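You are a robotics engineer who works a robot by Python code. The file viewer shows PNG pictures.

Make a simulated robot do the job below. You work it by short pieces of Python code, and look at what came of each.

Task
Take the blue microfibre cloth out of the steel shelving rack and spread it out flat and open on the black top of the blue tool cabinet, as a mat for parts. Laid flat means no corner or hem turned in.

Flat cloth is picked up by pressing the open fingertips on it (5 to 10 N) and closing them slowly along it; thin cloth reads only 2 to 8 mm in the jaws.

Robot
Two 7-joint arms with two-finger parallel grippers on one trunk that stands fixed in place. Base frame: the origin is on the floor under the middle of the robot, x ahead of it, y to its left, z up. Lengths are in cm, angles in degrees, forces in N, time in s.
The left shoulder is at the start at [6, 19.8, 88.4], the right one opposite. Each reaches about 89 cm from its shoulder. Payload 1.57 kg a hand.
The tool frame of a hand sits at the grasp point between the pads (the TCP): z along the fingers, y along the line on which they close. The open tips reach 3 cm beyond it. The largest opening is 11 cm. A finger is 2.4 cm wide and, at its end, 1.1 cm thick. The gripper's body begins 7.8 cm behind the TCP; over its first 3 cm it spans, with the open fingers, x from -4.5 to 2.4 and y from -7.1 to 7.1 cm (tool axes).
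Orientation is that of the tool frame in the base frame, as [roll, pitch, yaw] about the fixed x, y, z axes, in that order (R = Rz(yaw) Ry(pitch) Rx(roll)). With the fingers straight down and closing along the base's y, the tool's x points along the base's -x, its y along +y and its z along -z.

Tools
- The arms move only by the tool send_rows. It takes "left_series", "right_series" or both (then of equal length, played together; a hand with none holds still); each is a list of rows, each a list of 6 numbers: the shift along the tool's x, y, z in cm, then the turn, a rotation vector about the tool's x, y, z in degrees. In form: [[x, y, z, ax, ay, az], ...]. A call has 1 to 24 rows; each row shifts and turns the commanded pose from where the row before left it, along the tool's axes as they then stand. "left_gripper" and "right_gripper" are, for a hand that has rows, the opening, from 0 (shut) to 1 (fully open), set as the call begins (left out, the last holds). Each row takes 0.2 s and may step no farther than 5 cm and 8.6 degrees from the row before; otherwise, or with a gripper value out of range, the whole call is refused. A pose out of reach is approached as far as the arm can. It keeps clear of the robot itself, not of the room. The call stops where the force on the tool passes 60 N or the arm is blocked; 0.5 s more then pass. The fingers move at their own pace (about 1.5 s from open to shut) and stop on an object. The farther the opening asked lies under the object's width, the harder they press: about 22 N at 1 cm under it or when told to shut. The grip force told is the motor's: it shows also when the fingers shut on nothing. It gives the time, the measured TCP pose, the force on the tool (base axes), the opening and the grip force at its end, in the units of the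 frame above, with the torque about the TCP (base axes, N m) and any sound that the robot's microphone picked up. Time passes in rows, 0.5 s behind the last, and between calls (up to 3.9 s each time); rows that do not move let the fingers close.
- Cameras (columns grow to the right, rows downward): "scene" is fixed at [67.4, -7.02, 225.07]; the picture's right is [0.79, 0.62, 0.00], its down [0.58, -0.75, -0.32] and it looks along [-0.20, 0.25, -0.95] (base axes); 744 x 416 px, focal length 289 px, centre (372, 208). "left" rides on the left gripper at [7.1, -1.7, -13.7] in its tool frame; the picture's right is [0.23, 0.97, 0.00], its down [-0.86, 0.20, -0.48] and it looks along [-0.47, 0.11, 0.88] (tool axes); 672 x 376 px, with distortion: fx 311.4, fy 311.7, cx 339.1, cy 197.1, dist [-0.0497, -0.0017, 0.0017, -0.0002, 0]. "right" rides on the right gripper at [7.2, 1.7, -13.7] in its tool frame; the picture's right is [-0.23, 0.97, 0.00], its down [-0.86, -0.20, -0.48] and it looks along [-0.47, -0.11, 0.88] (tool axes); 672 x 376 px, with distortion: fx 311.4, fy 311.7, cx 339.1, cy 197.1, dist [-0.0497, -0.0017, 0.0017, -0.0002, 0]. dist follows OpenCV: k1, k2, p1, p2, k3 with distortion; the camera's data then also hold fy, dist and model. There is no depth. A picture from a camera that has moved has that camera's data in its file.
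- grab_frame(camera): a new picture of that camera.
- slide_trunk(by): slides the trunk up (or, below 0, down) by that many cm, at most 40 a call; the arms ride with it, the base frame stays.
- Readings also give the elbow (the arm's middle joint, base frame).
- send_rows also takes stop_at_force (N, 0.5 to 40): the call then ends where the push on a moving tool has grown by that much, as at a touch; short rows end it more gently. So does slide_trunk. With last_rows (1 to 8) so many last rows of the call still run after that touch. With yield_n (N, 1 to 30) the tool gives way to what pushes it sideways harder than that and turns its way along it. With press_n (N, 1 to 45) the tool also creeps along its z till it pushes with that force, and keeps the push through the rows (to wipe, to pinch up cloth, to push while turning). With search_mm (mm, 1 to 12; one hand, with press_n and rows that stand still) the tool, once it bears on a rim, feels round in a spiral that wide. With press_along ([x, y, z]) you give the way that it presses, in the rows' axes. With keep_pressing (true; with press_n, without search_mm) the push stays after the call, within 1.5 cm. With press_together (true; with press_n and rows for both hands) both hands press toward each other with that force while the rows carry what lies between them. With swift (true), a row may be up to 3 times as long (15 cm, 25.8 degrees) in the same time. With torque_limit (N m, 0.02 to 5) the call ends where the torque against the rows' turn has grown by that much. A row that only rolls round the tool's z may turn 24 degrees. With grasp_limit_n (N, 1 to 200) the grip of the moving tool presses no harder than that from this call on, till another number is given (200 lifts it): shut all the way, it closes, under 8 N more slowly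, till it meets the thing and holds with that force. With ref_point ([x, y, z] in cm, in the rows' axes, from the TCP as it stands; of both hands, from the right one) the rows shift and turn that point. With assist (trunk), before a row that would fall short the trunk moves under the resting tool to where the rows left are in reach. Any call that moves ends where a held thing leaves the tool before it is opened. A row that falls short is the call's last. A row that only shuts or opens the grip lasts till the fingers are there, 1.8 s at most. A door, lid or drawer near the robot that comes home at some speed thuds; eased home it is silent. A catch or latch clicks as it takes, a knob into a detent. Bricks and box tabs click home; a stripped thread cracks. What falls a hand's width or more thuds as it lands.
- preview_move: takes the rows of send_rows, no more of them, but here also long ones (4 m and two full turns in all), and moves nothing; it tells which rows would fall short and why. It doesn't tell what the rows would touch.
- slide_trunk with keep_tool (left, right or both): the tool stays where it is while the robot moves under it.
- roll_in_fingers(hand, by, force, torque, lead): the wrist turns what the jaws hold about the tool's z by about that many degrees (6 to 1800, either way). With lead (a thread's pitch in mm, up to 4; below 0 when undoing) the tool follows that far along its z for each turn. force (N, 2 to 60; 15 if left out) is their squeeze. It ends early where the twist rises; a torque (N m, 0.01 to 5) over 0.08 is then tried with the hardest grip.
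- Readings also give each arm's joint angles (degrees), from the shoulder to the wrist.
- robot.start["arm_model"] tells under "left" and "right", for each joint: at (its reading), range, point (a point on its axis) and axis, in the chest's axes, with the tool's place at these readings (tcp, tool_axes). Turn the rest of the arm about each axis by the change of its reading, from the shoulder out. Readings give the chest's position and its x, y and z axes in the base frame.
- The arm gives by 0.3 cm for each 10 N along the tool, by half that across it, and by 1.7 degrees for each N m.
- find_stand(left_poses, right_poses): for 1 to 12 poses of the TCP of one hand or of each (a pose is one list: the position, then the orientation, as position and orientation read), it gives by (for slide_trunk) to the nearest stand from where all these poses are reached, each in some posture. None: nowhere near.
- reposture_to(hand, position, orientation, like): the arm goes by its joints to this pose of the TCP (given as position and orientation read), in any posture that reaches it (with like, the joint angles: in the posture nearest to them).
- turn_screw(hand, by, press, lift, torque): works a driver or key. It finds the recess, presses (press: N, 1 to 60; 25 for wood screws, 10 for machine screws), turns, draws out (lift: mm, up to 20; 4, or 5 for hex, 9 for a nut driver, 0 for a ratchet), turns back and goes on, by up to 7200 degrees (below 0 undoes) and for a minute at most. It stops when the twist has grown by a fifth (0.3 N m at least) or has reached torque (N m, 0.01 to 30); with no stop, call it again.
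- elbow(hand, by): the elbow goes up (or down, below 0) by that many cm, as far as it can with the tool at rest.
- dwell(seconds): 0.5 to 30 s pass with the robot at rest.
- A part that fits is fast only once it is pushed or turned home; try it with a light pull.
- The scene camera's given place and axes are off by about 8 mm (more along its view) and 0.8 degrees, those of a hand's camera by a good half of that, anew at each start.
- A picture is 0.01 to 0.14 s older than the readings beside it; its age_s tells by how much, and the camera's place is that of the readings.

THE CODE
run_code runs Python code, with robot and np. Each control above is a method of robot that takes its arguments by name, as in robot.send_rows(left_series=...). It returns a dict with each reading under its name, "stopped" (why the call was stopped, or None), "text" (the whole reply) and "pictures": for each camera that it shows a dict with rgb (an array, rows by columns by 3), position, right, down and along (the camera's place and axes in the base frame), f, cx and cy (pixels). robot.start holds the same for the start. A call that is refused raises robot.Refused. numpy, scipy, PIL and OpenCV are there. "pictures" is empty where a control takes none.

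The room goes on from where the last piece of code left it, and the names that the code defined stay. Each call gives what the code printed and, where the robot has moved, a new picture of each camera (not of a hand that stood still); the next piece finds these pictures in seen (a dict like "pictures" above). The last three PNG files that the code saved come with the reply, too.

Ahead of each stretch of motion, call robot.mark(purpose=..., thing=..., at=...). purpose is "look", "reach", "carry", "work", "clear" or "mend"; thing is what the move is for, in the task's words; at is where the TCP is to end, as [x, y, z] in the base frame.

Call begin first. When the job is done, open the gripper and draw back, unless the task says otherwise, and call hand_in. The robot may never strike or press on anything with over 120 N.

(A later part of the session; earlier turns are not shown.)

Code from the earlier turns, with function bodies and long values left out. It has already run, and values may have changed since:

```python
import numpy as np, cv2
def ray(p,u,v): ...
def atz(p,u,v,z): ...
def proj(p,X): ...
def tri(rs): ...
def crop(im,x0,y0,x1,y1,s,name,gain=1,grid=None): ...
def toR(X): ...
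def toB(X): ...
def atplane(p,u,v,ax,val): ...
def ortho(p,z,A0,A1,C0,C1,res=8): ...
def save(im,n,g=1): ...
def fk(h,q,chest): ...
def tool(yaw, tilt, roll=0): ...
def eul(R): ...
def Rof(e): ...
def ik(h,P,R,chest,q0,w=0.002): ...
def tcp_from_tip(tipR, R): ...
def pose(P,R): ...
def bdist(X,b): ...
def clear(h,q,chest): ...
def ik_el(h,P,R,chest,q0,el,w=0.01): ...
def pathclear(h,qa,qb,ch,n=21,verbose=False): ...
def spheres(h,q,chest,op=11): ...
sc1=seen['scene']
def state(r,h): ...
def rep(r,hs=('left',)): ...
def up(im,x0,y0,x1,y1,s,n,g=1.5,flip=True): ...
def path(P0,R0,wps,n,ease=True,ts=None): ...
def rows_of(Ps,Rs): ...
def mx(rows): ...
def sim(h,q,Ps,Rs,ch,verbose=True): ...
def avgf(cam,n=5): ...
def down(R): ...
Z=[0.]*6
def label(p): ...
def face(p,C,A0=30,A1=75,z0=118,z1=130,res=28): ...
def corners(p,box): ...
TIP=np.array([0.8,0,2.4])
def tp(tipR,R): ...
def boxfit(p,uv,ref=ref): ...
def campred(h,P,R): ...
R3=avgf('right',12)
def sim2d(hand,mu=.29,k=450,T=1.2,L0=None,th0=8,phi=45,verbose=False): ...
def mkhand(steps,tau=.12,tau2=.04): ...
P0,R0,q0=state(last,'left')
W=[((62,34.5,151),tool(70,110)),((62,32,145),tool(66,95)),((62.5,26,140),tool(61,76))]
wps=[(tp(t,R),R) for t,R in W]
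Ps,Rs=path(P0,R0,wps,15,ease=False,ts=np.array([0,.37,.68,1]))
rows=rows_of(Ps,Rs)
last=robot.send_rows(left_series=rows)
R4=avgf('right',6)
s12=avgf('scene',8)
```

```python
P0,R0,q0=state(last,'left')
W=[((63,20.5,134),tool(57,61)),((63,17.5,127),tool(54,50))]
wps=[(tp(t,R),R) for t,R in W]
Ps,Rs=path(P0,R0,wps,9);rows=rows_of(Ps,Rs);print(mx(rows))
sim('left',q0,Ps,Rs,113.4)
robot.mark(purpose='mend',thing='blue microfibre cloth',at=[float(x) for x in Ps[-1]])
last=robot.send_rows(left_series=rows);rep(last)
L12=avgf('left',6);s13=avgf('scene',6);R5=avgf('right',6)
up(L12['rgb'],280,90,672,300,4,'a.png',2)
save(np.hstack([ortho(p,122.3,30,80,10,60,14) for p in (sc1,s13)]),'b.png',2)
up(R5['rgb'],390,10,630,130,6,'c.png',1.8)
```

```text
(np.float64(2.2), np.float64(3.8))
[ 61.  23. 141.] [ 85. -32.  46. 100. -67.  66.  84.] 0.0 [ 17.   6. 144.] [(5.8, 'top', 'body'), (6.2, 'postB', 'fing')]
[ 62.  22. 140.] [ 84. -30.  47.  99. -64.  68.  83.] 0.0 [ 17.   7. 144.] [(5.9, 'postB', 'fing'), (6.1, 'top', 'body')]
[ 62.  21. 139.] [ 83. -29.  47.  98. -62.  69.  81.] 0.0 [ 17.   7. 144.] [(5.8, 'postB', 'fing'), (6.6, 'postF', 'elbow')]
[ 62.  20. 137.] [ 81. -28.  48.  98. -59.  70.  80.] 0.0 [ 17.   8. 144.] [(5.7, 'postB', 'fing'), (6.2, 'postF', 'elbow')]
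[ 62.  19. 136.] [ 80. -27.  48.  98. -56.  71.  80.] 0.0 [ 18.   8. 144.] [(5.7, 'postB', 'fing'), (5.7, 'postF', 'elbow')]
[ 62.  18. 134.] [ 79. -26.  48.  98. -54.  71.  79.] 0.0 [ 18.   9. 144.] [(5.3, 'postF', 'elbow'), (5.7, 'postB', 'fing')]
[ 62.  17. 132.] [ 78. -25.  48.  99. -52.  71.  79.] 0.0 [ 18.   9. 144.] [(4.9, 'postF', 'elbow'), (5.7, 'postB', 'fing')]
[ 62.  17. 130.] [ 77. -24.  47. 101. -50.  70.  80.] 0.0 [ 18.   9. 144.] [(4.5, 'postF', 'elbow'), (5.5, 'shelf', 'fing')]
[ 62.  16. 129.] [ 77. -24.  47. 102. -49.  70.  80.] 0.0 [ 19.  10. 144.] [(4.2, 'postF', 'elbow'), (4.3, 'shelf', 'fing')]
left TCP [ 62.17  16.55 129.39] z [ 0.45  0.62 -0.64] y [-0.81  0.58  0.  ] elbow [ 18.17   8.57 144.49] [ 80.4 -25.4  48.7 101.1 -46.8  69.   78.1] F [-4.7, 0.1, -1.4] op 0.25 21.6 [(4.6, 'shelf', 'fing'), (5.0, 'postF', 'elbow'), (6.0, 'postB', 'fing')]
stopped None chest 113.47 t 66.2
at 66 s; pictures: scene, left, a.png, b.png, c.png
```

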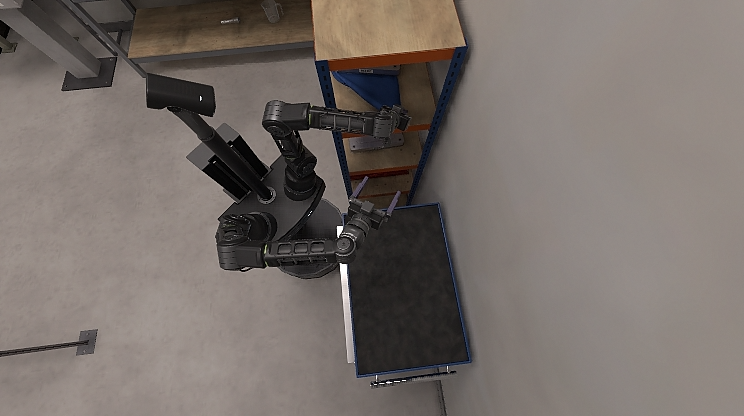

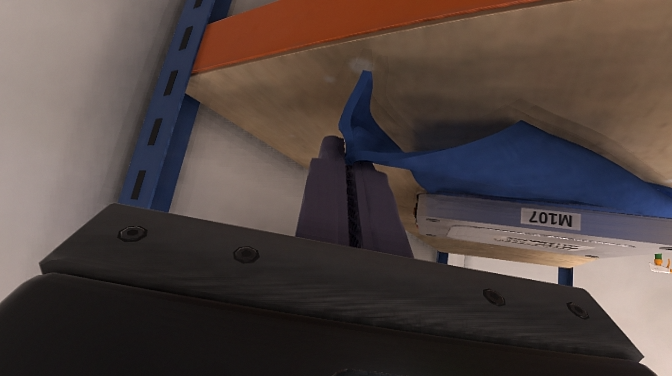

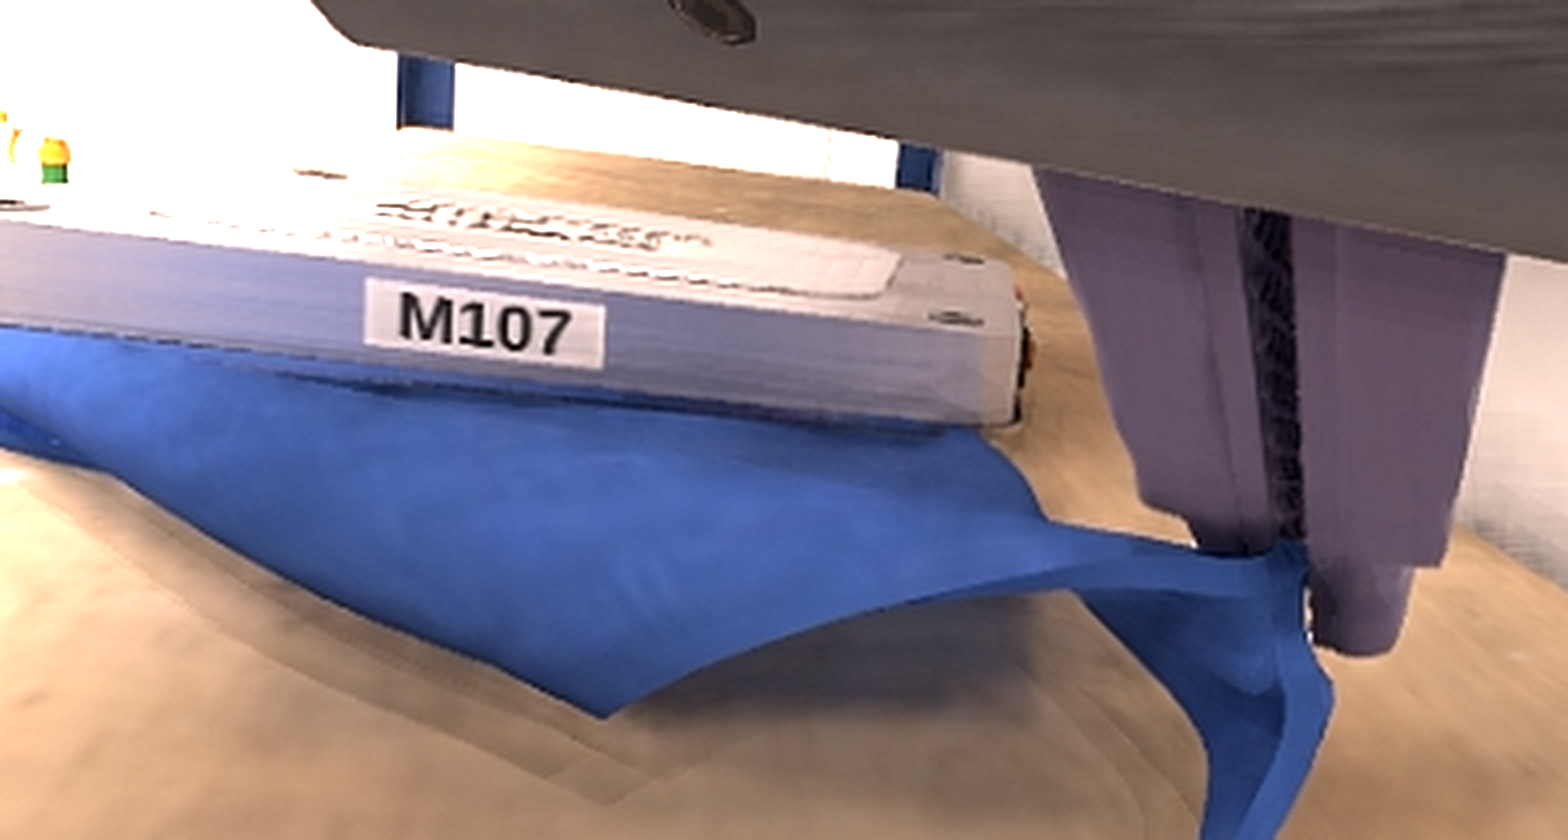

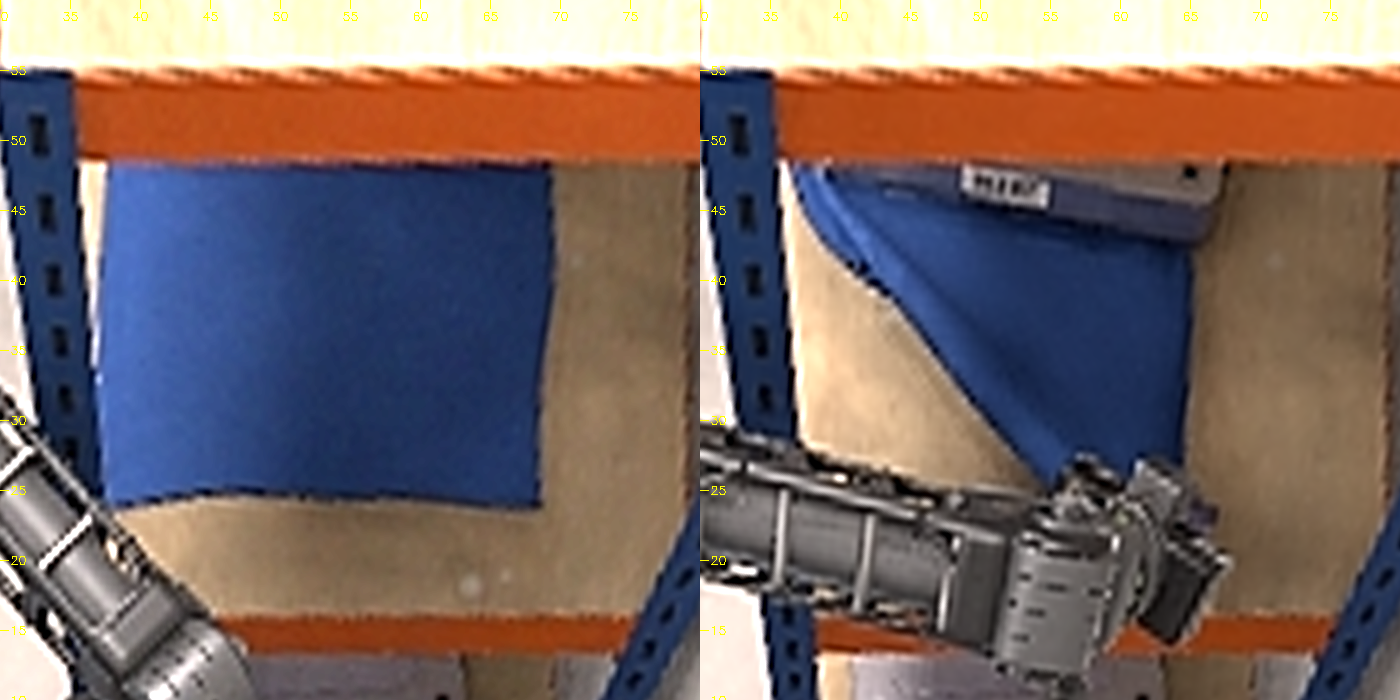

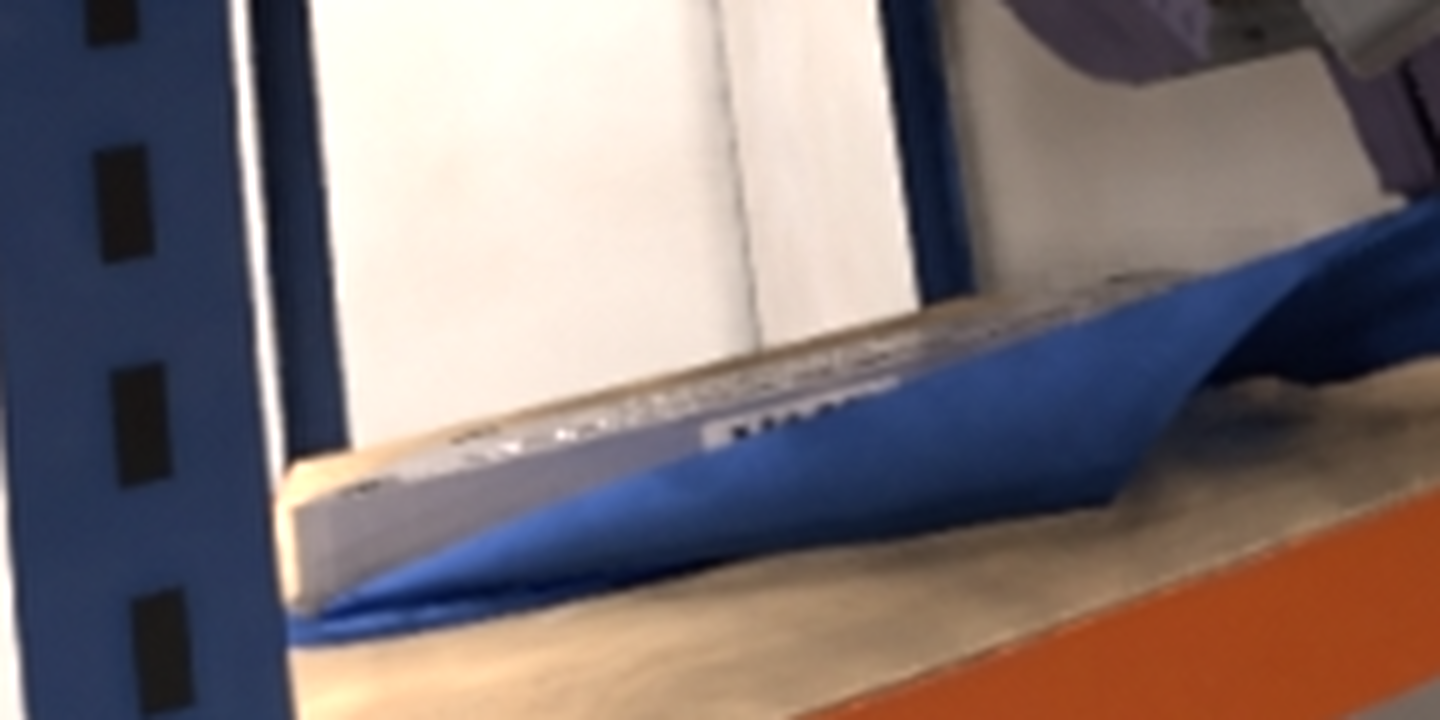

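```python
crop(L12['rgb'].clip(0,255).astype(np.uint8),510,198,590,238,12,'a.png',1.6,10)
print('box',boxfit(L12,[(520.8,207.3),(580.7,213.7),(580.4,230.2),(520.4,223)]))
qL=state(last,'left')[2]
print('LEFT push poses')
for tip in ((56,43,124.3),(56,47.5,124.3),(60,47.5,124.3)):
  for yaw,tilt in ((65,60),(72,60),(80,60)):
    R=tool(yaw,tilt);P=toB(tip)-R@[0,0,3]
    for el in ((30,-12,135),):
        q,e=ik_el('left',P,R,113.4,np.array([118,-45,40,105,-40,35,70.]),np.array(el),w=0.003)
        p=fk('left',q,113.4)[2]
        print(tip,yaw,tilt,round(e,2),q.round(0),toR(p[3]).round(0),toR(p[5]).round(0),[c for c in clear('left',q,113.4) if c[2]!='fing'][:2])
print('RIGHT brace poses')
qR=state(last,'right')[2]
for tip in ((50,38,124.3),(50,34,124.3),(53,34,124.3),(53,31,124.3)):
  for yaw,tilt,roll in ((65,70,180),(75,70,180),(70,62,0)):
    R=tool(yaw,tilt,roll);P=toB(tip)-R@[0,0,3]
    q,e=ik('right',P,R,114,qR+np.r_[-30,20,0,-30,0,0,roll])
    p=fk('right',q,114)[2]
    print(tip,yaw,tilt,roll,round(e,2),q.round(0),toR(p[3]).round(0),toR(p[5]).round(0),[c for c in clear('right',q,114) if c[2]!='fing'][:2])
```

```text
box (array([ -3.46,  -5.27,   0.  , -13.13]), np.float64(0.44173552550398654))
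LEFT push poses
(56, 43, 124.3) 65 60 0.0 [128. -46.  35. 119.  -1.  23.  32.] [ 24.  -4. 140.] [ 46.  22. 138.] [(-1.5, 'postF', 'fore'), (11.3, 'top', 'fore')]
(56, 43, 124.3) 72 60 0.0 [128. -43.  39. 115. -19.  30.  55.] [ 25.  -3. 141.] [ 49.  21. 138.] [(0.3, 'postF', 'fore'), (11.2, 'top', 'fore')]
(56, 43, 124.3) 80 60 0.0 [128. -39.  45. 110. -32.  41.  72.] [ 26.  -1. 142.] [ 52.  20. 138.] [(1.7, 'postF', 'fore'), (10.2, 'top', 'elbow')]
(56, 47.5, 124.3) 65 60 0.0 [128. -38.  33. 115.  -7.  20.  33.] [ 25.  -0. 142.] [ 46.  26. 138.] [(-3.9, 'postF', 'fore'), (8.2, 'top', 'elbow')]
(56, 47.5, 124.3) 72 60 0.0 [128. -36.  37. 112. -26.  28.  57.] [ 26.   1. 142.] [ 49.  25. 138.] [(-2.1, 'postF', 'fore'), (7.9, 'top', 'elbow')]
(56, 47.5, 124.3) 80 60 0.0 [128. -31.  43. 107. -39.  39.  73.] [ 26.   3. 143.] [ 52.  24. 138.] [(-1.3, 'postF', 'fore'), (7.1, 'top', 'elbow')]
(60, 47.5, 124.3) 65 60 0.0 [128. -32.  39. 109. -24.  24.  51.] [ 26.   3. 143.] [ 50.  26. 138.] [(-2.7, 'postF', 'fore'), (6.8, 'top', 'elbow')]
(60, 47.5, 124.3) 72 60 0.0 [128. -28.  44. 105. -38.  33.  68.] [ 27.   4. 143.] [ 53.  25. 138.] [(-1.9, 'postF', 'fore'), (6.4, 'top', 'elbow')]
(60, 47.5, 124.3) 80 60 0.0 [128. -23.  51.  99. -49.  46.  81.] [ 27.   7. 143.] [ 56.  24. 138.] [(-2.6, 'postF', 'elbow'), (5.7, 'top', 'elbow')]
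RIGHT brace poses
(50, 38, 124.3) 65 70 180 0.0 [-75.  68.  12.  45.  39.  31. 122.] [ 13.  -6. 131.] [ 39.  15. 134.] [(-3.8, 'postF', 'wrist'), (15.6, 'top', 'cam')]
(50, 38, 124.3) 75 70 180 0.1 [-75.  85.  15.  13.  34.  52. 124.] [ 16.  -3. 123.] [ 43.  13. 134.] [(-0.1, 'postF', 'body'), (15.4, 'top', 'cam')]
(50, 38, 124.3) 70 62 0 0.84 [-78.  83.  11.  13.  24.  53. -43.] [ 15.  -2. 125.] [ 41.  15. 137.] [(-2.5, 'postF', 'wrist'), (0.6, 'shelf', 'cam')]
(50, 34, 124.3) 65 70 180 0.0 [-69.  62.  15.  56.  42.  29. 115.] [ 12. -10. 134.] [ 39.  11. 134.] [(-3.3, 'postF', 'body'), (14.9, 'top', 'cam')]
(50, 34, 124.3) 75 70 180 0.0 [-67.  71.  18.  39.  39.  45. 113.] [ 15.  -9. 130.] [ 43.   9. 134.] [(-0.7, 'postF', 'body'), (14.9, 'top', 'cam')]
(50, 34, 124.3) 70 62 0 0.0 [-73.  72.   9.  32.  31.  49. -51.] [ 14.  -6. 130.] [ 42.  11. 137.] [(-1.3, 'postF', 'body'), (1.0, 'shelf', 'cam')]
(53, 34, 124.3) 65 70 180 0.0 [-70.  70.  13.  42.  38.  35. 120.] [ 14.  -8. 131.] [ 42.  11. 134.] [(-0.3, 'postF', 'body'), (14.9, 'top', 'cam')]
(53, 34, 124.3) 75 70 180 0.65 [-70.  85.  15.  13.  35.  55. 121.] [ 17.  -5. 123.] [ 46.   9. 133.] [(1.7, 'postF', 'body'), (15.1, 'top', 'cam')]
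(53, 34, 124.3) 70 62 0 1.22 [-73.  82.  12.  13.  25.  56. -47.] [ 16.  -4. 125.] [ 43.  11. 136.] [(0.4, 'shelf', 'cam'), (0.5, 'postF', 'body')]
(53, 31, 124.3) 65 70 180 0.0 [-66.  65.  15.  50.  40.  34. 115.] [ 14. -10. 133.] [ 42.   8. 134.] [(-0.3, 'postF', 'body'), (14.8, 'top', 'cam')]
(53, 31, 124.3) 75 70 180 0.0 [-66.  78.  17.  26.  36.  53. 115.] [ 17.  -8. 126.] [ 46.   6. 134.] [(2.3, 'postF', 'body'), (14.8, 'top', 'cam')]
(53, 31, 124.3) 70 62 0 0.19 [-71.  81.  10.  13.  28.  59. -49.] [ 16.  -6. 125.] [ 45.   8. 137.] [(1.4, 'postF', 'body'), (14.3, 'top', 'wrist')]
at 66 s; pictures: a.png
```

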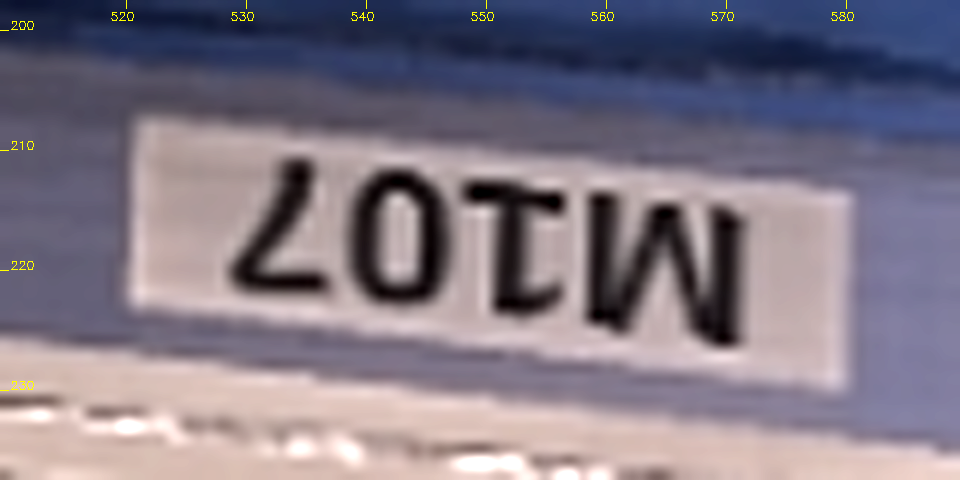

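```python
for tip in ((55,42,124.3),(55,48.5,124.3),(59,48.5,124.3)):
  for yaw,tilt,roll in ((70,60,0),(78,60,0),(85,60,0),(72,70,180),(80,70,180)):
    R=tool(yaw,tilt,roll);P=toB(tip)-R@[0,0,3]
    for el in ((34,-2,136),(38,-3,128)):
        q,e=ik_el('left',P,R,113.4,np.array([-40,45,-125,105,0,35,40.-roll]),np.array(el),w=0.003)
        p=fk('left',q,113.4)[2]
        print(tip,yaw,tilt,roll,round(e,2),q.round(0),toR(p[3]).round(0),toR(p[5]).round(0),[c for c in clear('left',q,113.4) if c[2] not in('fing','cam')][:1])
```

```text
(55, 42, 124.3) 70 60 0 0.0 [ -35.   58. -141.  119.   29.   31.   13.] [ 30.  -9. 135.] [ 47.  20. 138.] [(1.6, 'postF', 'fore')]
(55, 42, 124.3) 70 60 0 0.0 [ -22.   67. -143.  119.   53.   40.   -5.] [ 35. -11. 130.] [ 47.  20. 138.] [(2.9, 'postF', 'fore')]
(55, 42, 124.3) 78 60 0 0.0 [ -36.   55. -137.  114.    8.   35.   38.] [ 30.  -8. 136.] [ 50.  19. 138.] [(4.1, 'postF', 'fore')]
(55, 42, 124.3) 78 60 0 0.0 [ -24.   64. -138.  114.   32.   39.   19.] [ 34. -10. 131.] [ 50.  19. 138.] [(5.2, 'postF', 'fore')]
(55, 42, 124.3) 85 60 0 0.0 [ -34.   52. -132.  109.   -4.   41.   54.] [ 31.  -7. 137.] [ 53.  18. 138.] [(5.8, 'postF', 'fore')]
(55, 42, 124.3) 85 60 0 0.0 [ -20.   65. -136.  109.   28.   45.   30.] [ 36. -10. 130.] [ 53.  18. 138.] [(7.8, 'postF', 'fore')]
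(55, 42, 124.3) 72 70 180 0.0 [ -41.   58. -136.  125.   -5.   18. -130.] [ 27. -10. 136.] [ 47.  18. 134.] [(2.4, 'postF', 'fore')]
(55, 42, 124.3) 72 70 180 0.0 [ -29.   69. -138.  125.   42.   23. -171.] [ 32. -12. 130.] [ 47.  18. 134.] [(3.2, 'postF', 'fore')]
(55, 42, 124.3) 80 70 180 0.0 [ -41.   54. -131.  119.  -25.   29. -107.] [ 28.  -8. 137.] [ 51.  17. 134.] [(4.9, 'postF', 'fore')]
(55, 42, 124.3) 80 70 180 0.0 [ -24.   70. -134.  119.   26.   29. -149.] [ 34. -12. 129.] [ 51.  17. 134.] [(6.5, 'postF', 'fore')]
(55, 48.5, 124.3) 70 60 0 0.0 [ -26.   50. -140.  114.   40.   28.   -1.] [ 33.  -5. 136.] [ 47.  26. 138.] [(0.3, 'postF', 'fore')]
(55, 48.5, 124.3) 70 60 0 0.0 [ -15.   57. -140.  114.   59.   36.  -13.] [ 37.  -6. 133.] [ 47.  26. 138.] [(1.9, 'postF', 'fore')]
(55, 48.5, 124.3) 78 60 0 0.0 [ -26.   49. -135.  109.   17.   30.   27.] [ 34.  -4. 137.] [ 50.  25. 138.] [(2.3, 'postF', 'fore')]
(55, 48.5, 124.3) 78 60 0 0.0 [  -9.   62. -138.  109.   52.   41.    2.] [ 40.  -6. 130.] [ 50.  25. 138.] [(5.0, 'postF', 'fore')]
(55, 48.5, 124.3) 85 60 0 0.0 [ -24.   47. -130.  105.    2.   36.   46.] [ 34.  -3. 137.] [ 53.  25. 138.] [(3.9, 'postF', 'fore')]
(55, 48.5, 124.3) 85 60 0 0.0 [ -10.   59. -134.  105.   34.   41.   22.] [ 39.  -5. 131.] [ 53.  25. 138.] [(6.5, 'postF', 'fore')]
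(55, 48.5, 124.3) 72 70 180 0.0 [ -30.   52. -136.  121.   20.   12. -157.] [ 32.  -6. 136.] [ 47.  24. 134.] [(0.7, 'postF', 'fore')]
(55, 48.5, 124.3) 72 70 180 0.0 [ -27.   54. -136.  121.   35.   13. -171.] [ 33.  -7. 135.] [ 47.  24. 134.] [(1.2, 'postF', 'fore')]
(55, 48.5, 124.3) 80 70 180 0.0 [ -30.   49. -131.  116.  -17.   21. -117.] [ 32.  -5. 137.] [ 51.  23. 134.] [(3.0, 'postF', 'fore')]
(55, 48.5, 124.3) 80 70 180 0.0 [ -16.   63. -132.  116.   35.   23. -160.] [ 38.  -8. 130.] [ 51.  23. 134.] [(5.1, 'postF', 'fore')]
(59, 48.5, 124.3) 70 60 0 0.0 [ -23.   47. -133.  107.   30.   28.   12.] [ 34.  -3. 137.] [ 51.  26. 138.] [(2.6, 'postF', 'fore')]
(59, 48.5, 124.3) 70 60 0 0.0 [ -14.   55. -134.  107.   51.   34.   -3.] [ 38.  -4. 133.] [ 51.  26. 138.] [(4.4, 'postF', 'fore')]
(59, 48.5, 124.3) 78 60 0 0.0 [ -22.   46. -128.  102.    9.   33.   37.] [ 35.  -2. 137.] [ 54.  25. 138.] [(4.4, 'postF', 'fore')]
(59, 48.5, 124.3) 78 60 0 0.0 [ -12.   55. -131.  102.   35.   37.   18.] [ 39.  -4. 132.] [ 54.  25. 138.] [(6.5, 'postF', 'fore')]
(59, 48.5, 124.3) 85 60 0 0.0 [ -19.   44. -123.   97.   -3.   40.   52.] [ 36.  -1. 137.] [ 57.  25. 138.] [(4.7, 'postF', 'elbow')]
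(59, 48.5, 124.3) 85 60 0 0.0 [  -8.   56. -128.   97.   27.   43.   32.] [ 40.  -3. 131.] [ 57.  25. 138.] [(8.0, 'postF', 'elbow')]
(59, 48.5, 124.3) 72 70 180 0.0 [ -28.   48. -129.  114.   -2.   14. -134.] [ 33.  -4. 137.] [ 51.  24. 134.] [(3.1, 'postF', 'fore')]
(59, 48.5, 124.3) 72 70 180 0.0 [ -18.   57. -130.  114.   42.   18. -171.] [ 37.  -6. 133.] [ 51.  24. 134.] [(4.7, 'postF', 'fore')]
(59, 48.5, 124.3) 80 70 180 0.0 [ -26.   46. -124.  108.  -23.   25. -110.] [ 34.  -3. 137.] [ 55.  23. 134.] [(5.1, 'postF', 'fore')]
(59, 48.5, 124.3) 80 70 180 0.0 [ -12.   61. -128.  108.   29.   26. -151.] [ 39.  -6. 130.] [ 55.  23. 134.] [(7.9, 'postF', 'fore')]
at 66 s; pictures: none, as the robot has not moved
```

```python
def armgap(qL,qR,ch,opL=11,opR=5):
    a=spheres('left',qL,ch,opL);b=spheres('right',qR,ch,opR)
    A=np.array([s[0] for s in a]);B=np.array([s[0] for s in b]);ra=np.array([s[1] for s in a]);rb=np.array([s[1] for s in b])
    D=np.linalg.norm(A[:,None]-B[None],axis=2)-ra[:,None]-rb[None];i,j=np.unravel_index(D.argmin(),D.shape)
    return round(float(D[i,j]),1),a[i][2],b[j][2]
RL=tool(78,56);PL=toB((54.5,39.5,124.3))-RL@[0,0,3]
qLb,e=ik_el('left',PL,RL,113.4,np.array([-30,55,-130,105,10,35,40.]),np.array((33,-6,134)),w=0.003)
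print(qLb.round(0),toR(fk('left',qLb,113.4)[2][[3,5]]).round(0),clear('left',qLb,113.4))
qR=state(last,'right')[2]
for yaw in (40,55):
  for tilt in (95,110,120):
    for roll in (90,-90):
        R=tool(yaw,tilt,roll);P=toB((59,13,121.5))-R@[0,0,2]
        q,e=ik('right',P,R,113.4,qR+np.r_[0,0,0,0,0,0,0],w=0.005)
        p=fk('right',q,113.4)[2]
        print(yaw,tilt,roll,round(e,1),q.round(0),toR(p[3]).round(0),toR(p[5]).round(0),'cam',toR(P+R@[7.2,1.7,-13.7]).round(0),armgap(qLb,q,113.4),[c for c in clear('right',q,113.4) if c[2]!='fing'][:1],robot.find_stand(right_poses=[pose(P,R)])['text'])
```

```text
[ -32.   61. -139.  113.   22.   43.   27.] [[ 31. -10. 134.]
 [ 50.  17. 140.]] [(1.3, 'shelf', 'fing'), (4.9, 'postF', 'fore'), (10.2, 'top', 'wrist')]
40 95 90 0.0 [-45.  57.  22.  89. 144.  35. -88.] [ 14. -21. 133.] [ 39.  -4. 119.] cam [ 42.   8. 122.] (-2.6, 'upper', 'fore') [(5.6, 'postF', 'cam')] by: 0.0
40 95 -90 0.0 [ -31.   65.   43.   89.  -32.  -27. -110.] [ 16. -26. 129.] [ 39.  -4. 119.] cam [ 52.  -2. 118.] (0.4, 'upper', 'fore') [(10.5, 'postF', 'body')] by: 0.0
40 110 90 0.0 [ -35.   72.   36.   86.  137.   49. -101.] [ 18. -24. 126.] [ 40.  -3. 113.] cam [ 43.   9. 118.] (2.0, 'elbow', 'elbow') [(5.5, 'postF', 'cam')] by: 0.0
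40 110 -90 0.0 [-37.  70.  33.  86. -41. -50. -99.] [ 18. -23. 127.] [ 40.  -3. 113.] cam [ 53.  -2. 115.] (1.3, 'elbow', 'elbow') [(10.5, 'postF', 'body')] by: 0.0
40 120 90 0.0 [ -31.   84.   44.   79.  126.   54. -104.] [ 20. -25. 120.] [ 42.  -2. 108.] cam [ 43.   9. 115.] (6.6, 'upper', 'elbow') [(5.3, 'postF', 'cam')] by: 0.0
40 120 -90 0.0 [-42.  76.  26.  79. -42. -64. -94.] [ 19. -20. 125.] [ 42.  -2. 108.] cam [ 54.  -1. 112.] (1.6, 'upper', 'elbow') [(8.3, 'cab', 'wrist')] by: 0.0
55 95 90 0.0 [-31.  68.  39.  77.  92.  28. -55.] [ 17. -26. 127.] [ 44.  -8. 119.] cam [ 44.   4. 122.] (2.5, 'elbow', 'fore') [(10.3, 'postF', 'cam')] by: 0.0
55 95 -90 0.0 [ -15.   93.   77.   77.  -14.    8. -164.] [ 19. -30. 115.] [ 44.  -8. 119.] cam [ 56.  -4. 118.] (6.8, 'cam', 'fing') [(12.8, 'cab', 'elbow')] by: 0.0
55 110 90 0.0 [-28.  79.  44.  74. 100.  41. -72.] [ 19. -27. 122.] [ 45.  -7. 113.] cam [ 44.   5. 118.] (6.2, 'elbow', 'elbow') [(9.5, 'cab', 'wrist')] by: 0.0
55 110 -90 0.0 [-39.  72.  25.  74. -66. -53. -67.] [ 18. -23. 126.] [ 45.  -7. 113.] cam [ 57.  -3. 115.] (1.6, 'elbow', 'elbow') [(9.5, 'cab', 'wrist')] by: 0.0
55 120 90 0.0 [-28.  88.  47.  68.  97.  49. -75.] [ 20. -25. 118.] [ 46.  -6. 108.] cam [ 45.   5. 115.] (7.3, 'cam', 'fing') [(6.1, 'cab', 'wrist')] by: 0.0
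55 120 -90 0.0 [-43.  78.  20.  68. -60. -65. -69.] [ 20. -20. 124.] [ 46.  -6. 108.] cam [ 58.  -2. 112.] (2.9, 'elbow', 'elbow') [(6.1, 'cab', 'wrist')] by: 0.0
at 66 s; pictures: scene
```

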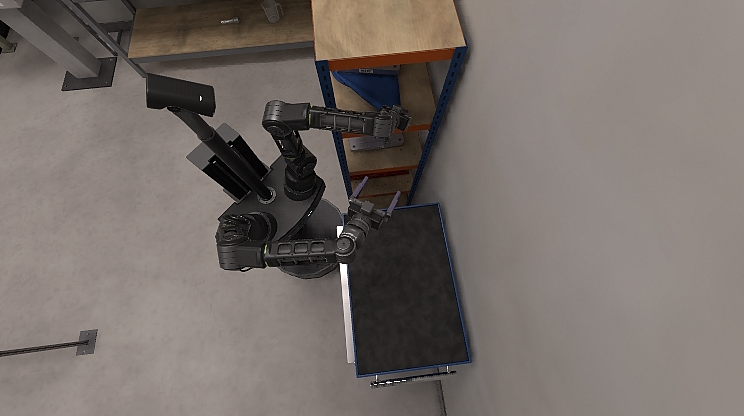

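```python
def both(lw,rw,n,ltimes=None,rtimes=None,verbose=True,nl=None,nr=None,dl=0,dr=0,ease=True):
    out={};Q={}
    ch=last['chest position'][2]
    for h,w,ts,m,d in (('left',lw,ltimes,nl,dl),('right',rw,rtimes,nr,dr)):
        P0,R0,q=state(last,h);m=m or n-d
        if w:Ps,Rs=path(P0,R0,w,m,ts=ts,ease=ease)
        else:Ps,Rs=np.array([P0]*(m+1)),np.array([R0]*(m+1))
        Ps=np.array([Ps[0]]*d+list(Ps)+[Ps[-1]]*(n-m-d));Rs=np.array([Rs[0]]*d+list(Rs)+[Rs[-1]]*(n-m-d))
        out[h]=rows_of(Ps,Rs);qs=[]
        for P,R in zip(Ps[1:],Rs[1:]):
            q,e=ik(h,P,R,ch,q,w=0.01);qs.append((q,e,P))
        Q[h]=qs
    if verbose:
        print('steps',mx(out['left']),mx(out['right']))
        for i in list(range(1,n,2))+([n-1] if n%2 else []):
            (a,ea,Pa),(b,eb,Pb)=Q['left'][i],Q['right'][i]
            print(i,'L',toR(Pa).round(0),a.round(0),round(ea,1),clear('left',a,ch)[0],'| R',toR(Pb).round(0),b.round(0),round(eb,1),clear('right',b,ch)[0],'|',armgap(a,b,ch,5,7))
        print(robot.preview_move(left_series=out['left'],right_series=out['right'])['text'])
    return out['left'],out['right'],Q
RLd=tool(45,50);RRw=tool(50,98,90)
lw=[(tp((58,10.5,123.6),RLd),RLd)]
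rw=[(toB((51,-14,113)),RRw)]
lr,rr,Q=both(lw,rw,16,dl=4)
```

```text
steps (np.float64(0.9), np.float64(0.9)) (np.float64(1.6), np.float64(6.8))
1 L [ 62.  17. 129.] [ 80. -25.  49. 101. -47.  69.  78.] 0.0 (4.5, 'shelf', 'fing') | R [ 49. -17. 133.] [-15.  36.  25.  74.  45.  61. -79.] 0.0 (25.6, 'wall', 'fing') | (13.1, 'wrist', 'fing')
3 L [ 62.  17. 129.] [ 80. -25.  49. 101. -47.  69.  78.] 0.0 (4.5, 'shelf', 'fing') | R [ 49. -16. 130.] [-12.  38.  26.  79.  51.  59. -75.] 0.0 (25.1, 'cab', 'cam') | (12.8, 'cam', 'fing')
5 L [ 62.  16. 129.] [ 79. -27.  48. 103. -46.  68.  78.] 0.0 (4.1, 'shelf', 'fing') | R [ 50. -16. 127.] [-10.  40.  26.  83.  57.  57. -72.] 0.0 (21.9, 'cab', 'cam') | (11.7, 'cam', 'fing')
7 L [ 61.  14. 128.] [ 77. -29.  48. 106. -45.  67.  79.] 0.0 (3.4, 'shelf', 'fing') | R [ 50. -16. 124.] [ -8.  43.  27.  88.  63.  56. -69.] 0.0 (19.1, 'cab', 'cam') | (10.5, 'cam', 'fing')
9 L [ 60.  13. 128.] [ 75. -31.  48. 109. -44.  66.  79.] 0.0 (2.7, 'shelf', 'fing') | R [ 50. -15. 121.] [ -6.  47.  28.  91.  70.  55. -66.] 0.0 (15.3, 'cab', 'body') | (10.0, 'cam', 'fing')
11 L [ 59.  12. 127.] [ 73. -33.  48. 112. -44.  65.  80.] 0.0 (2.0, 'shelf', 'fing') | R [ 51. -15. 117.] [ -4.  51.  28.  95.  76.  53. -63.] 0.0 (10.7, 'cab', 'body') | (10.4, 'cam', 'fing')
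13 L [ 58.  10. 126.] [ 71. -34.  48. 115. -43.  64.  80.] 0.0 (1.3, 'shelf', 'fing') | R [ 51. -14. 115.] [ -3.  55.  29.  97.  82.  52. -61.] 0.0 (6.9, 'cab', 'body') | (11.4, 'cam', 'fing')
15 L [ 57.  10. 126.] [ 70. -35.  48. 116. -42.  63.  81.] 0.0 (1.0, 'shelf', 'fing') | R [ 51. -14. 113.] [ -2.  57.  29.  98.  85.  52. -60.] 0.0 (4.9, 'cab', 'body') | (12.3, 'cam', 'fing')
every row is in reach
at 66 s; pictures: scene
```

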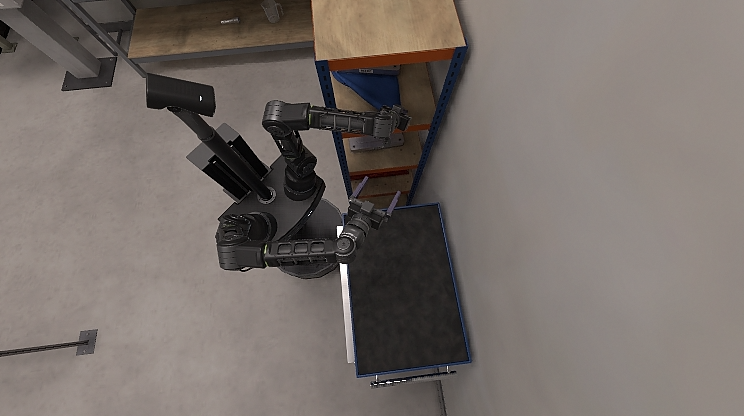

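```python
rw=[(toB((51,-14,114.5)),RRw)]
lr,rr,Q=both(lw,rw,16,dl=4,verbose=False)
robot.mark(purpose='carry',thing='blue microfibre cloth',at=[float(x) for x in lw[-1][0]])
last=robot.send_rows(left_series=lr,right_series=rr,right_gripper=0.45);rep(last,('left','right'))
L13=avgf('left',4);s14=avgf('scene',4);R6=avgf('right',4)
up(L13['rgb'],280,40,672,300,3,'a.png',2)
save(np.hstack([ortho(p,122.3,30,80,0,55,14) for p in (s13,s14)]),'b.png',2)
```

```text
left TCP [ 57.01   9.84 125.74] z [ 0.54  0.54 -0.64] y [-0.7   0.71  0.  ] elbow [ 11.95   7.67 143.77] [ 69.7 -35.6  48.  116.4 -42.6  63.4  80.5] F [-6.8, 7.2, -1.0] op 0.25 21.6 [(1.1, 'shelf', 'fing'), (9.6, 'postF', 'body'), (13.4, 'top', 'elbow')]
right TCP [ 51.03 -13.97 114.45] z [0.64 0.76 0.14] y [-0.09 -0.11  0.99] elbow [  7.26 -39.28 128.64] [ -2.1  54.8  29.3  98.6  85.   51.8 -57.7] F [-0.4, -0.9, 0.6] op 4.97 0.0 [(6.3, 'cab', 'body'), (10.1, 'hand', 'wrist'), (27.7, 'shelf', 'fing')]
stopped None chest 113.37 t 69.9
at 70 s; pictures: scene, right, left, a.png, b.png
```

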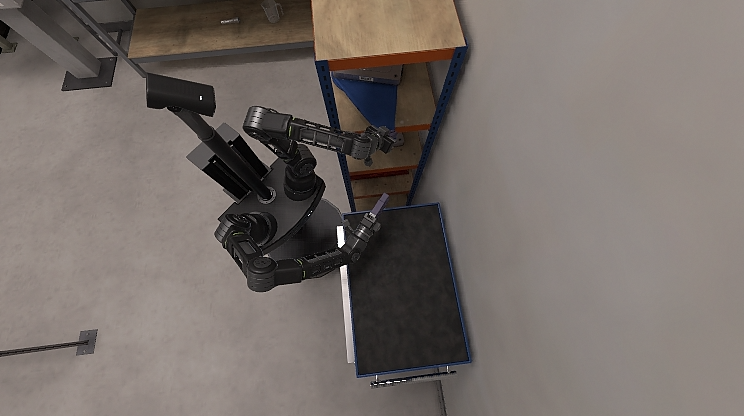

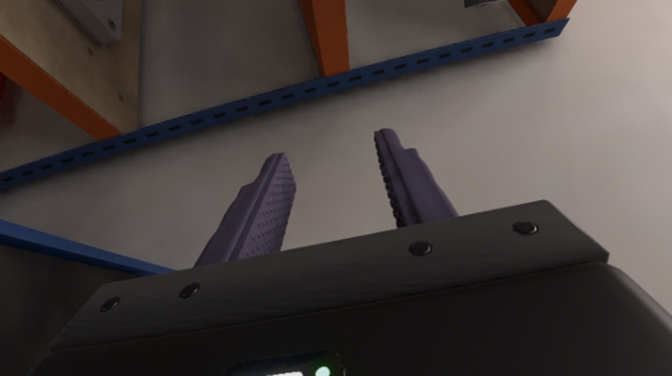

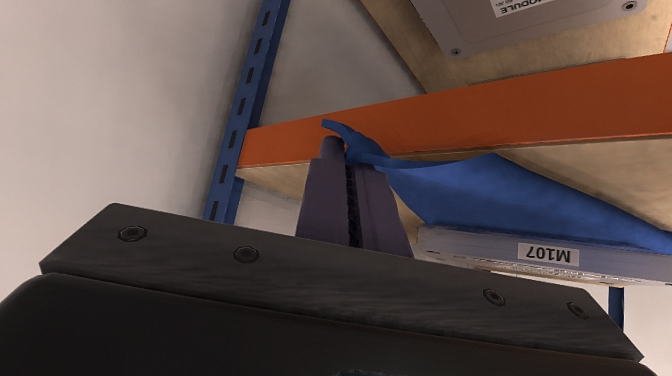

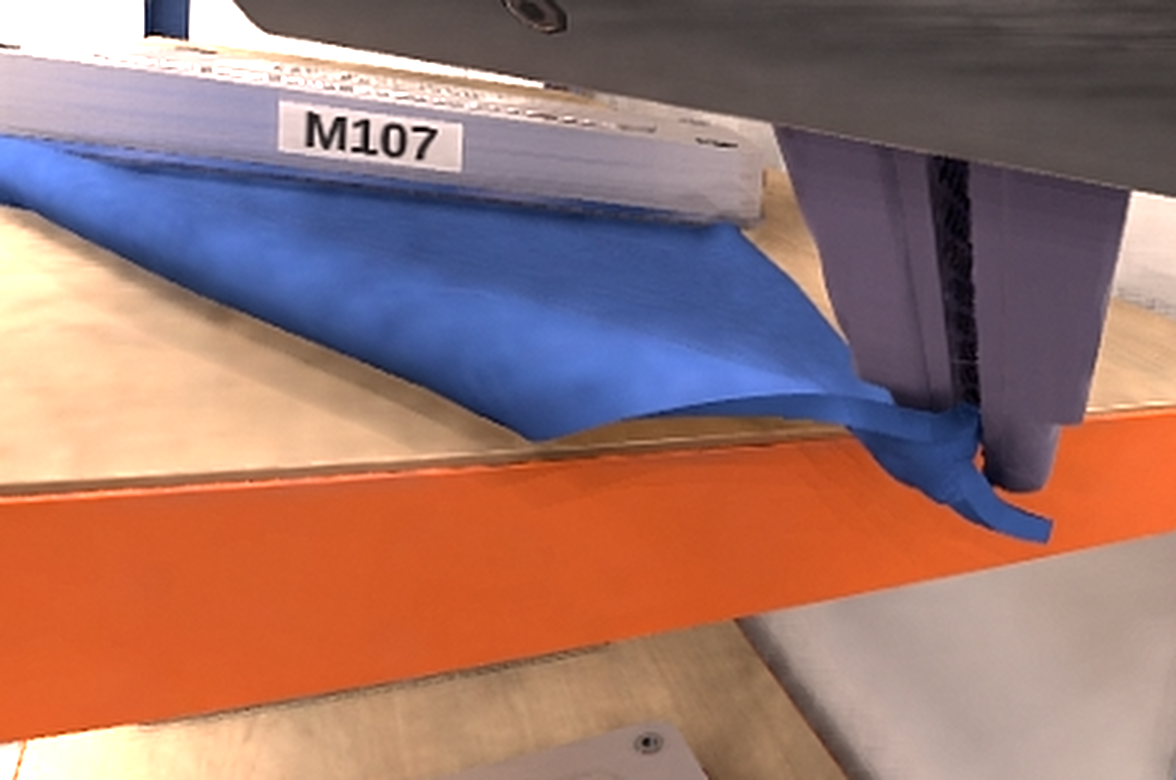

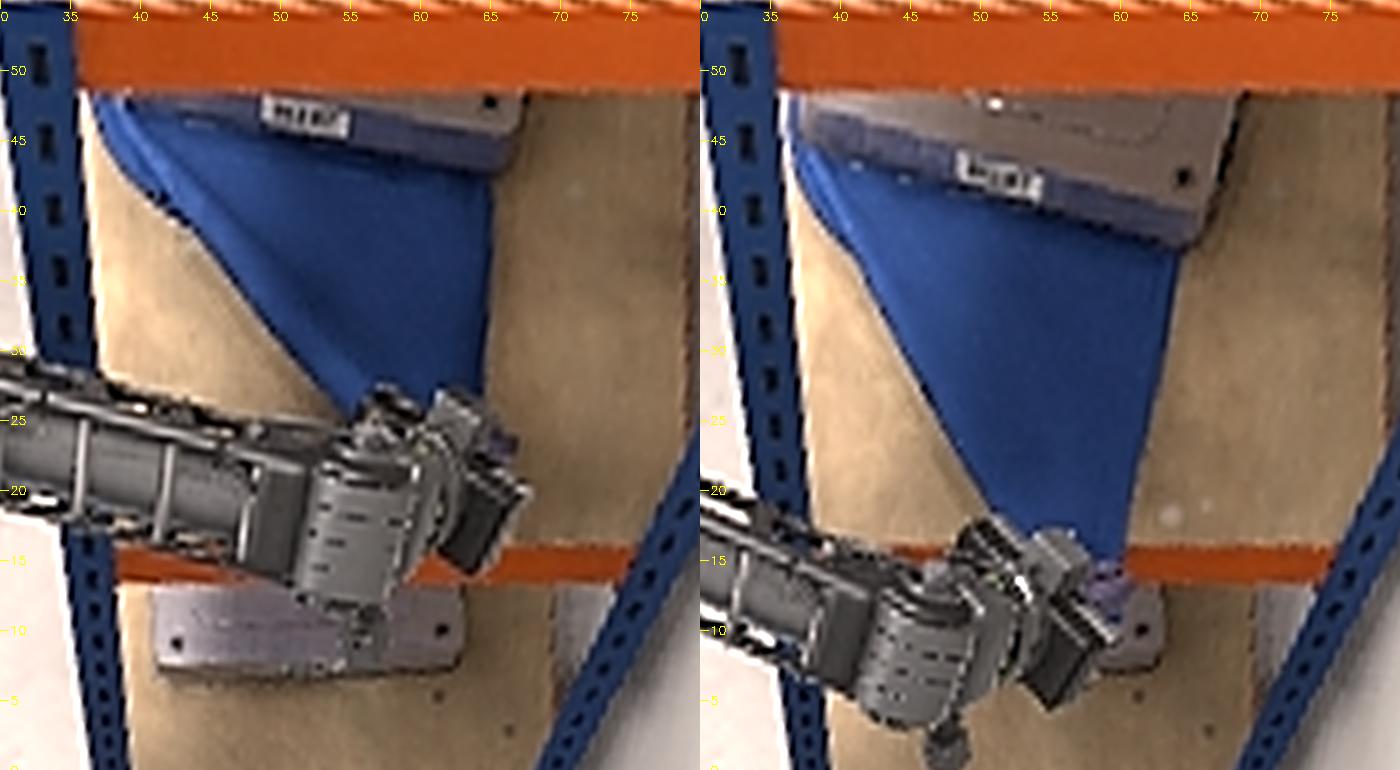

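```python
P0,R0,q0=state(last,'left')
print('shelf edge',[atplane(L13,*q,2,122.1).round(1) for q in [(245,166),(660,137)]],[atplane(L13,*q,1,15.4).round(1) for q in [(245,166),(660,137)]])
a=tp((58.6,8.3,123.3),R0);b=tp((58.3,10.9,123.0),R0)
Ps,Rs=path(P0,R0,[(a,R0)],3,ease=False);r1=rows_of(Ps,Rs)
Ps,Rs=path(a,R0,[(b,R0)],3,ease=False);r2=rows_of(Ps,Rs)
robot.mark(purpose='carry',thing='blue microfibre cloth',at=[float(x) for x in b])
last=robot.send_rows(left_series=r1+[Z]+r2+[Z]*2);rep(last);print(toR(last['left_mean force']))
L14=avgf('left',3);up(L14['rgb'],280,40,672,300,3,'a.png',2)
```

```text
shelf edge [array([ 71. ,  13.4, 122.1]), array([ 44.7,  13.6, 122.1])] [array([ 74.1,  15.4, 121.2]), array([ 44.3,  15.4, 121.3])]
left TCP [ 57.47   9.58 125.29] z [ 0.54  0.54 -0.64] y [-0.71  0.71 -0.  ] elbow [ 12.15   7.79 143.82] [ 70.2 -35.   48.5 116.7 -42.9  62.7  81.6] F [-1.0, 0.0, 0.2] op 0.23 21.4 [(0.4, 'shelf', 'fing'), (9.9, 'postF', 'body'), (13.4, 'top', 'elbow')]
stopped None chest 113.23 t 72.0
[-0.62  1.1  -0.05]
at 72 s; pictures: scene, left, a.png
```

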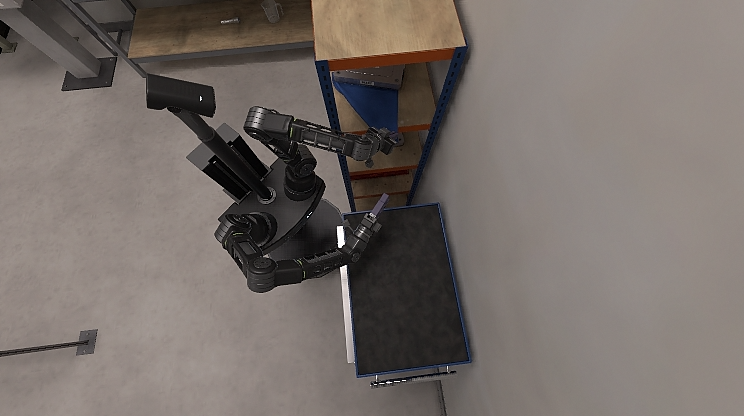

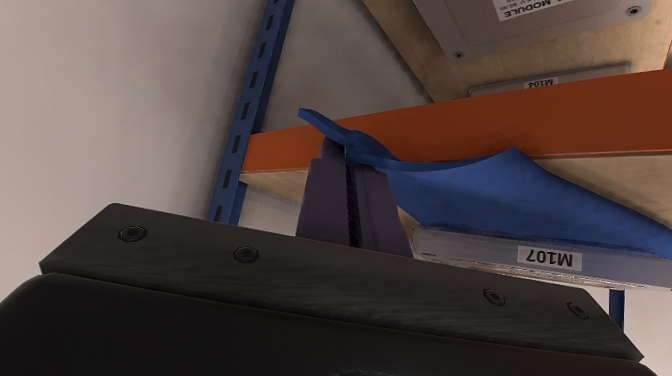

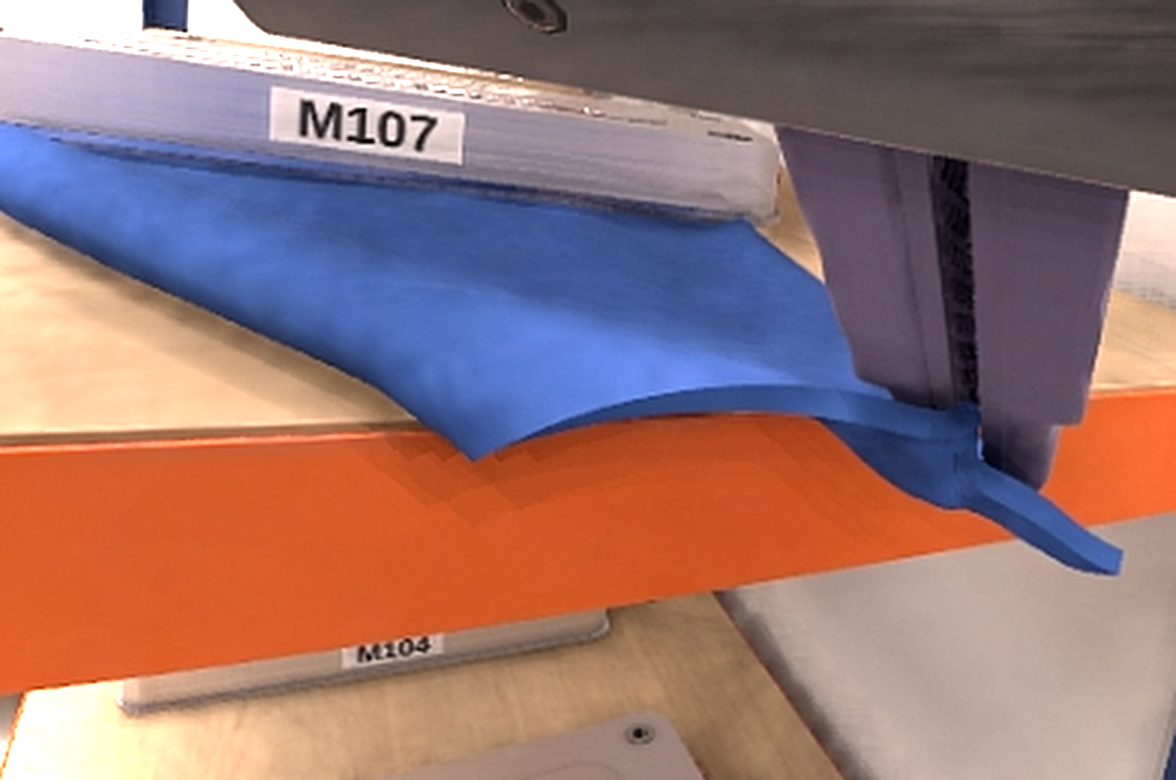

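```python
RLu=tool(40,42)
lw=[(tp((57.5,9.5,127),tool(44,48)),tool(44,48)),(tp((55,6,135),RLu),RLu)]
lr,rr,Q=both(lw,None,7,verbose=True)
robot.mark(purpose='clear',thing='blue microfibre cloth',at=[float(x) for x in lw[-1][0]])
last=robot.send_rows(left_series=[Z]*3+lr,left_gripper=0.35);rep(last)
L15=avgf('left',4);s15=avgf('scene',4)
up(L15['rgb'],200,0,672,260,3,'a.png',2)
save(np.hstack([ortho(p,122.3,30,80,0,55,14) for p in (L15,s15)]),'b.png',2)
```

```text
steps (np.float64(2.2), np.float64(1.8)) (np.float64(0.0), np.float64(0.0))
1 L [ 57.   9. 128.] [ 68. -34.  47. 111. -40.  68.  76.] 0.0 (3.8, 'shelf', 'fing') | R [ 51. -14. 114.] [ -2.  55.  29.  99.  85.  52. -58.] 0.0 (6.3, 'cab', 'body') | (13.5, 'cam', 'fing')
3 L [ 56.   8. 132.] [ 66. -33.  47. 102. -37.  76.  70.] 0.0 (7.9, 'shelf', 'fing') | R [ 51. -14. 114.] [ -2.  55.  29.  99.  85.  52. -58.] 0.0 (6.3, 'cab', 'body') | (17.3, 'cam', 'fing')
5 L [ 55.   6. 136.] [ 74. -37.  49.  93. -27.  80.  59.] 0.0 (10.1, 'postF', 'body') | R [ 51. -14. 114.] [ -2.  55.  29.  99.  85.  52. -58.] 0.0 (6.3, 'cab', 'body') | (21.4, 'cam', 'fing')
6 L [ 54.   5. 137.] [ 81. -41.  49.  90. -19.  80.  52.] 0.0 (10.3, 'postF', 'body') | R [ 51. -14. 114.] [ -2.  55.  29.  99.  85.  52. -58.] 0.0 (6.3, 'cab', 'body') | (21.8, 'fing', 'fing')
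every row is in reach
left TCP [ 54.13   5.34 137.23] z [ 0.51  0.43 -0.74] y [-0.64  0.77 -0.  ] elbow [ 11.45   5.27 143.39] [ 76.8 -39.   49.2  91.2 -22.8  80.8  55.5] F [0.1, -0.1, 0.0] op 3.8 0.0 [(10.2, 'postF', 'body'), (10.7, 'top', 'body'), (12.3, 'board', 'body')]
stopped None chest 113.27 t 75.7
at 76 s; pictures: scene, left, a.png, b.png
```

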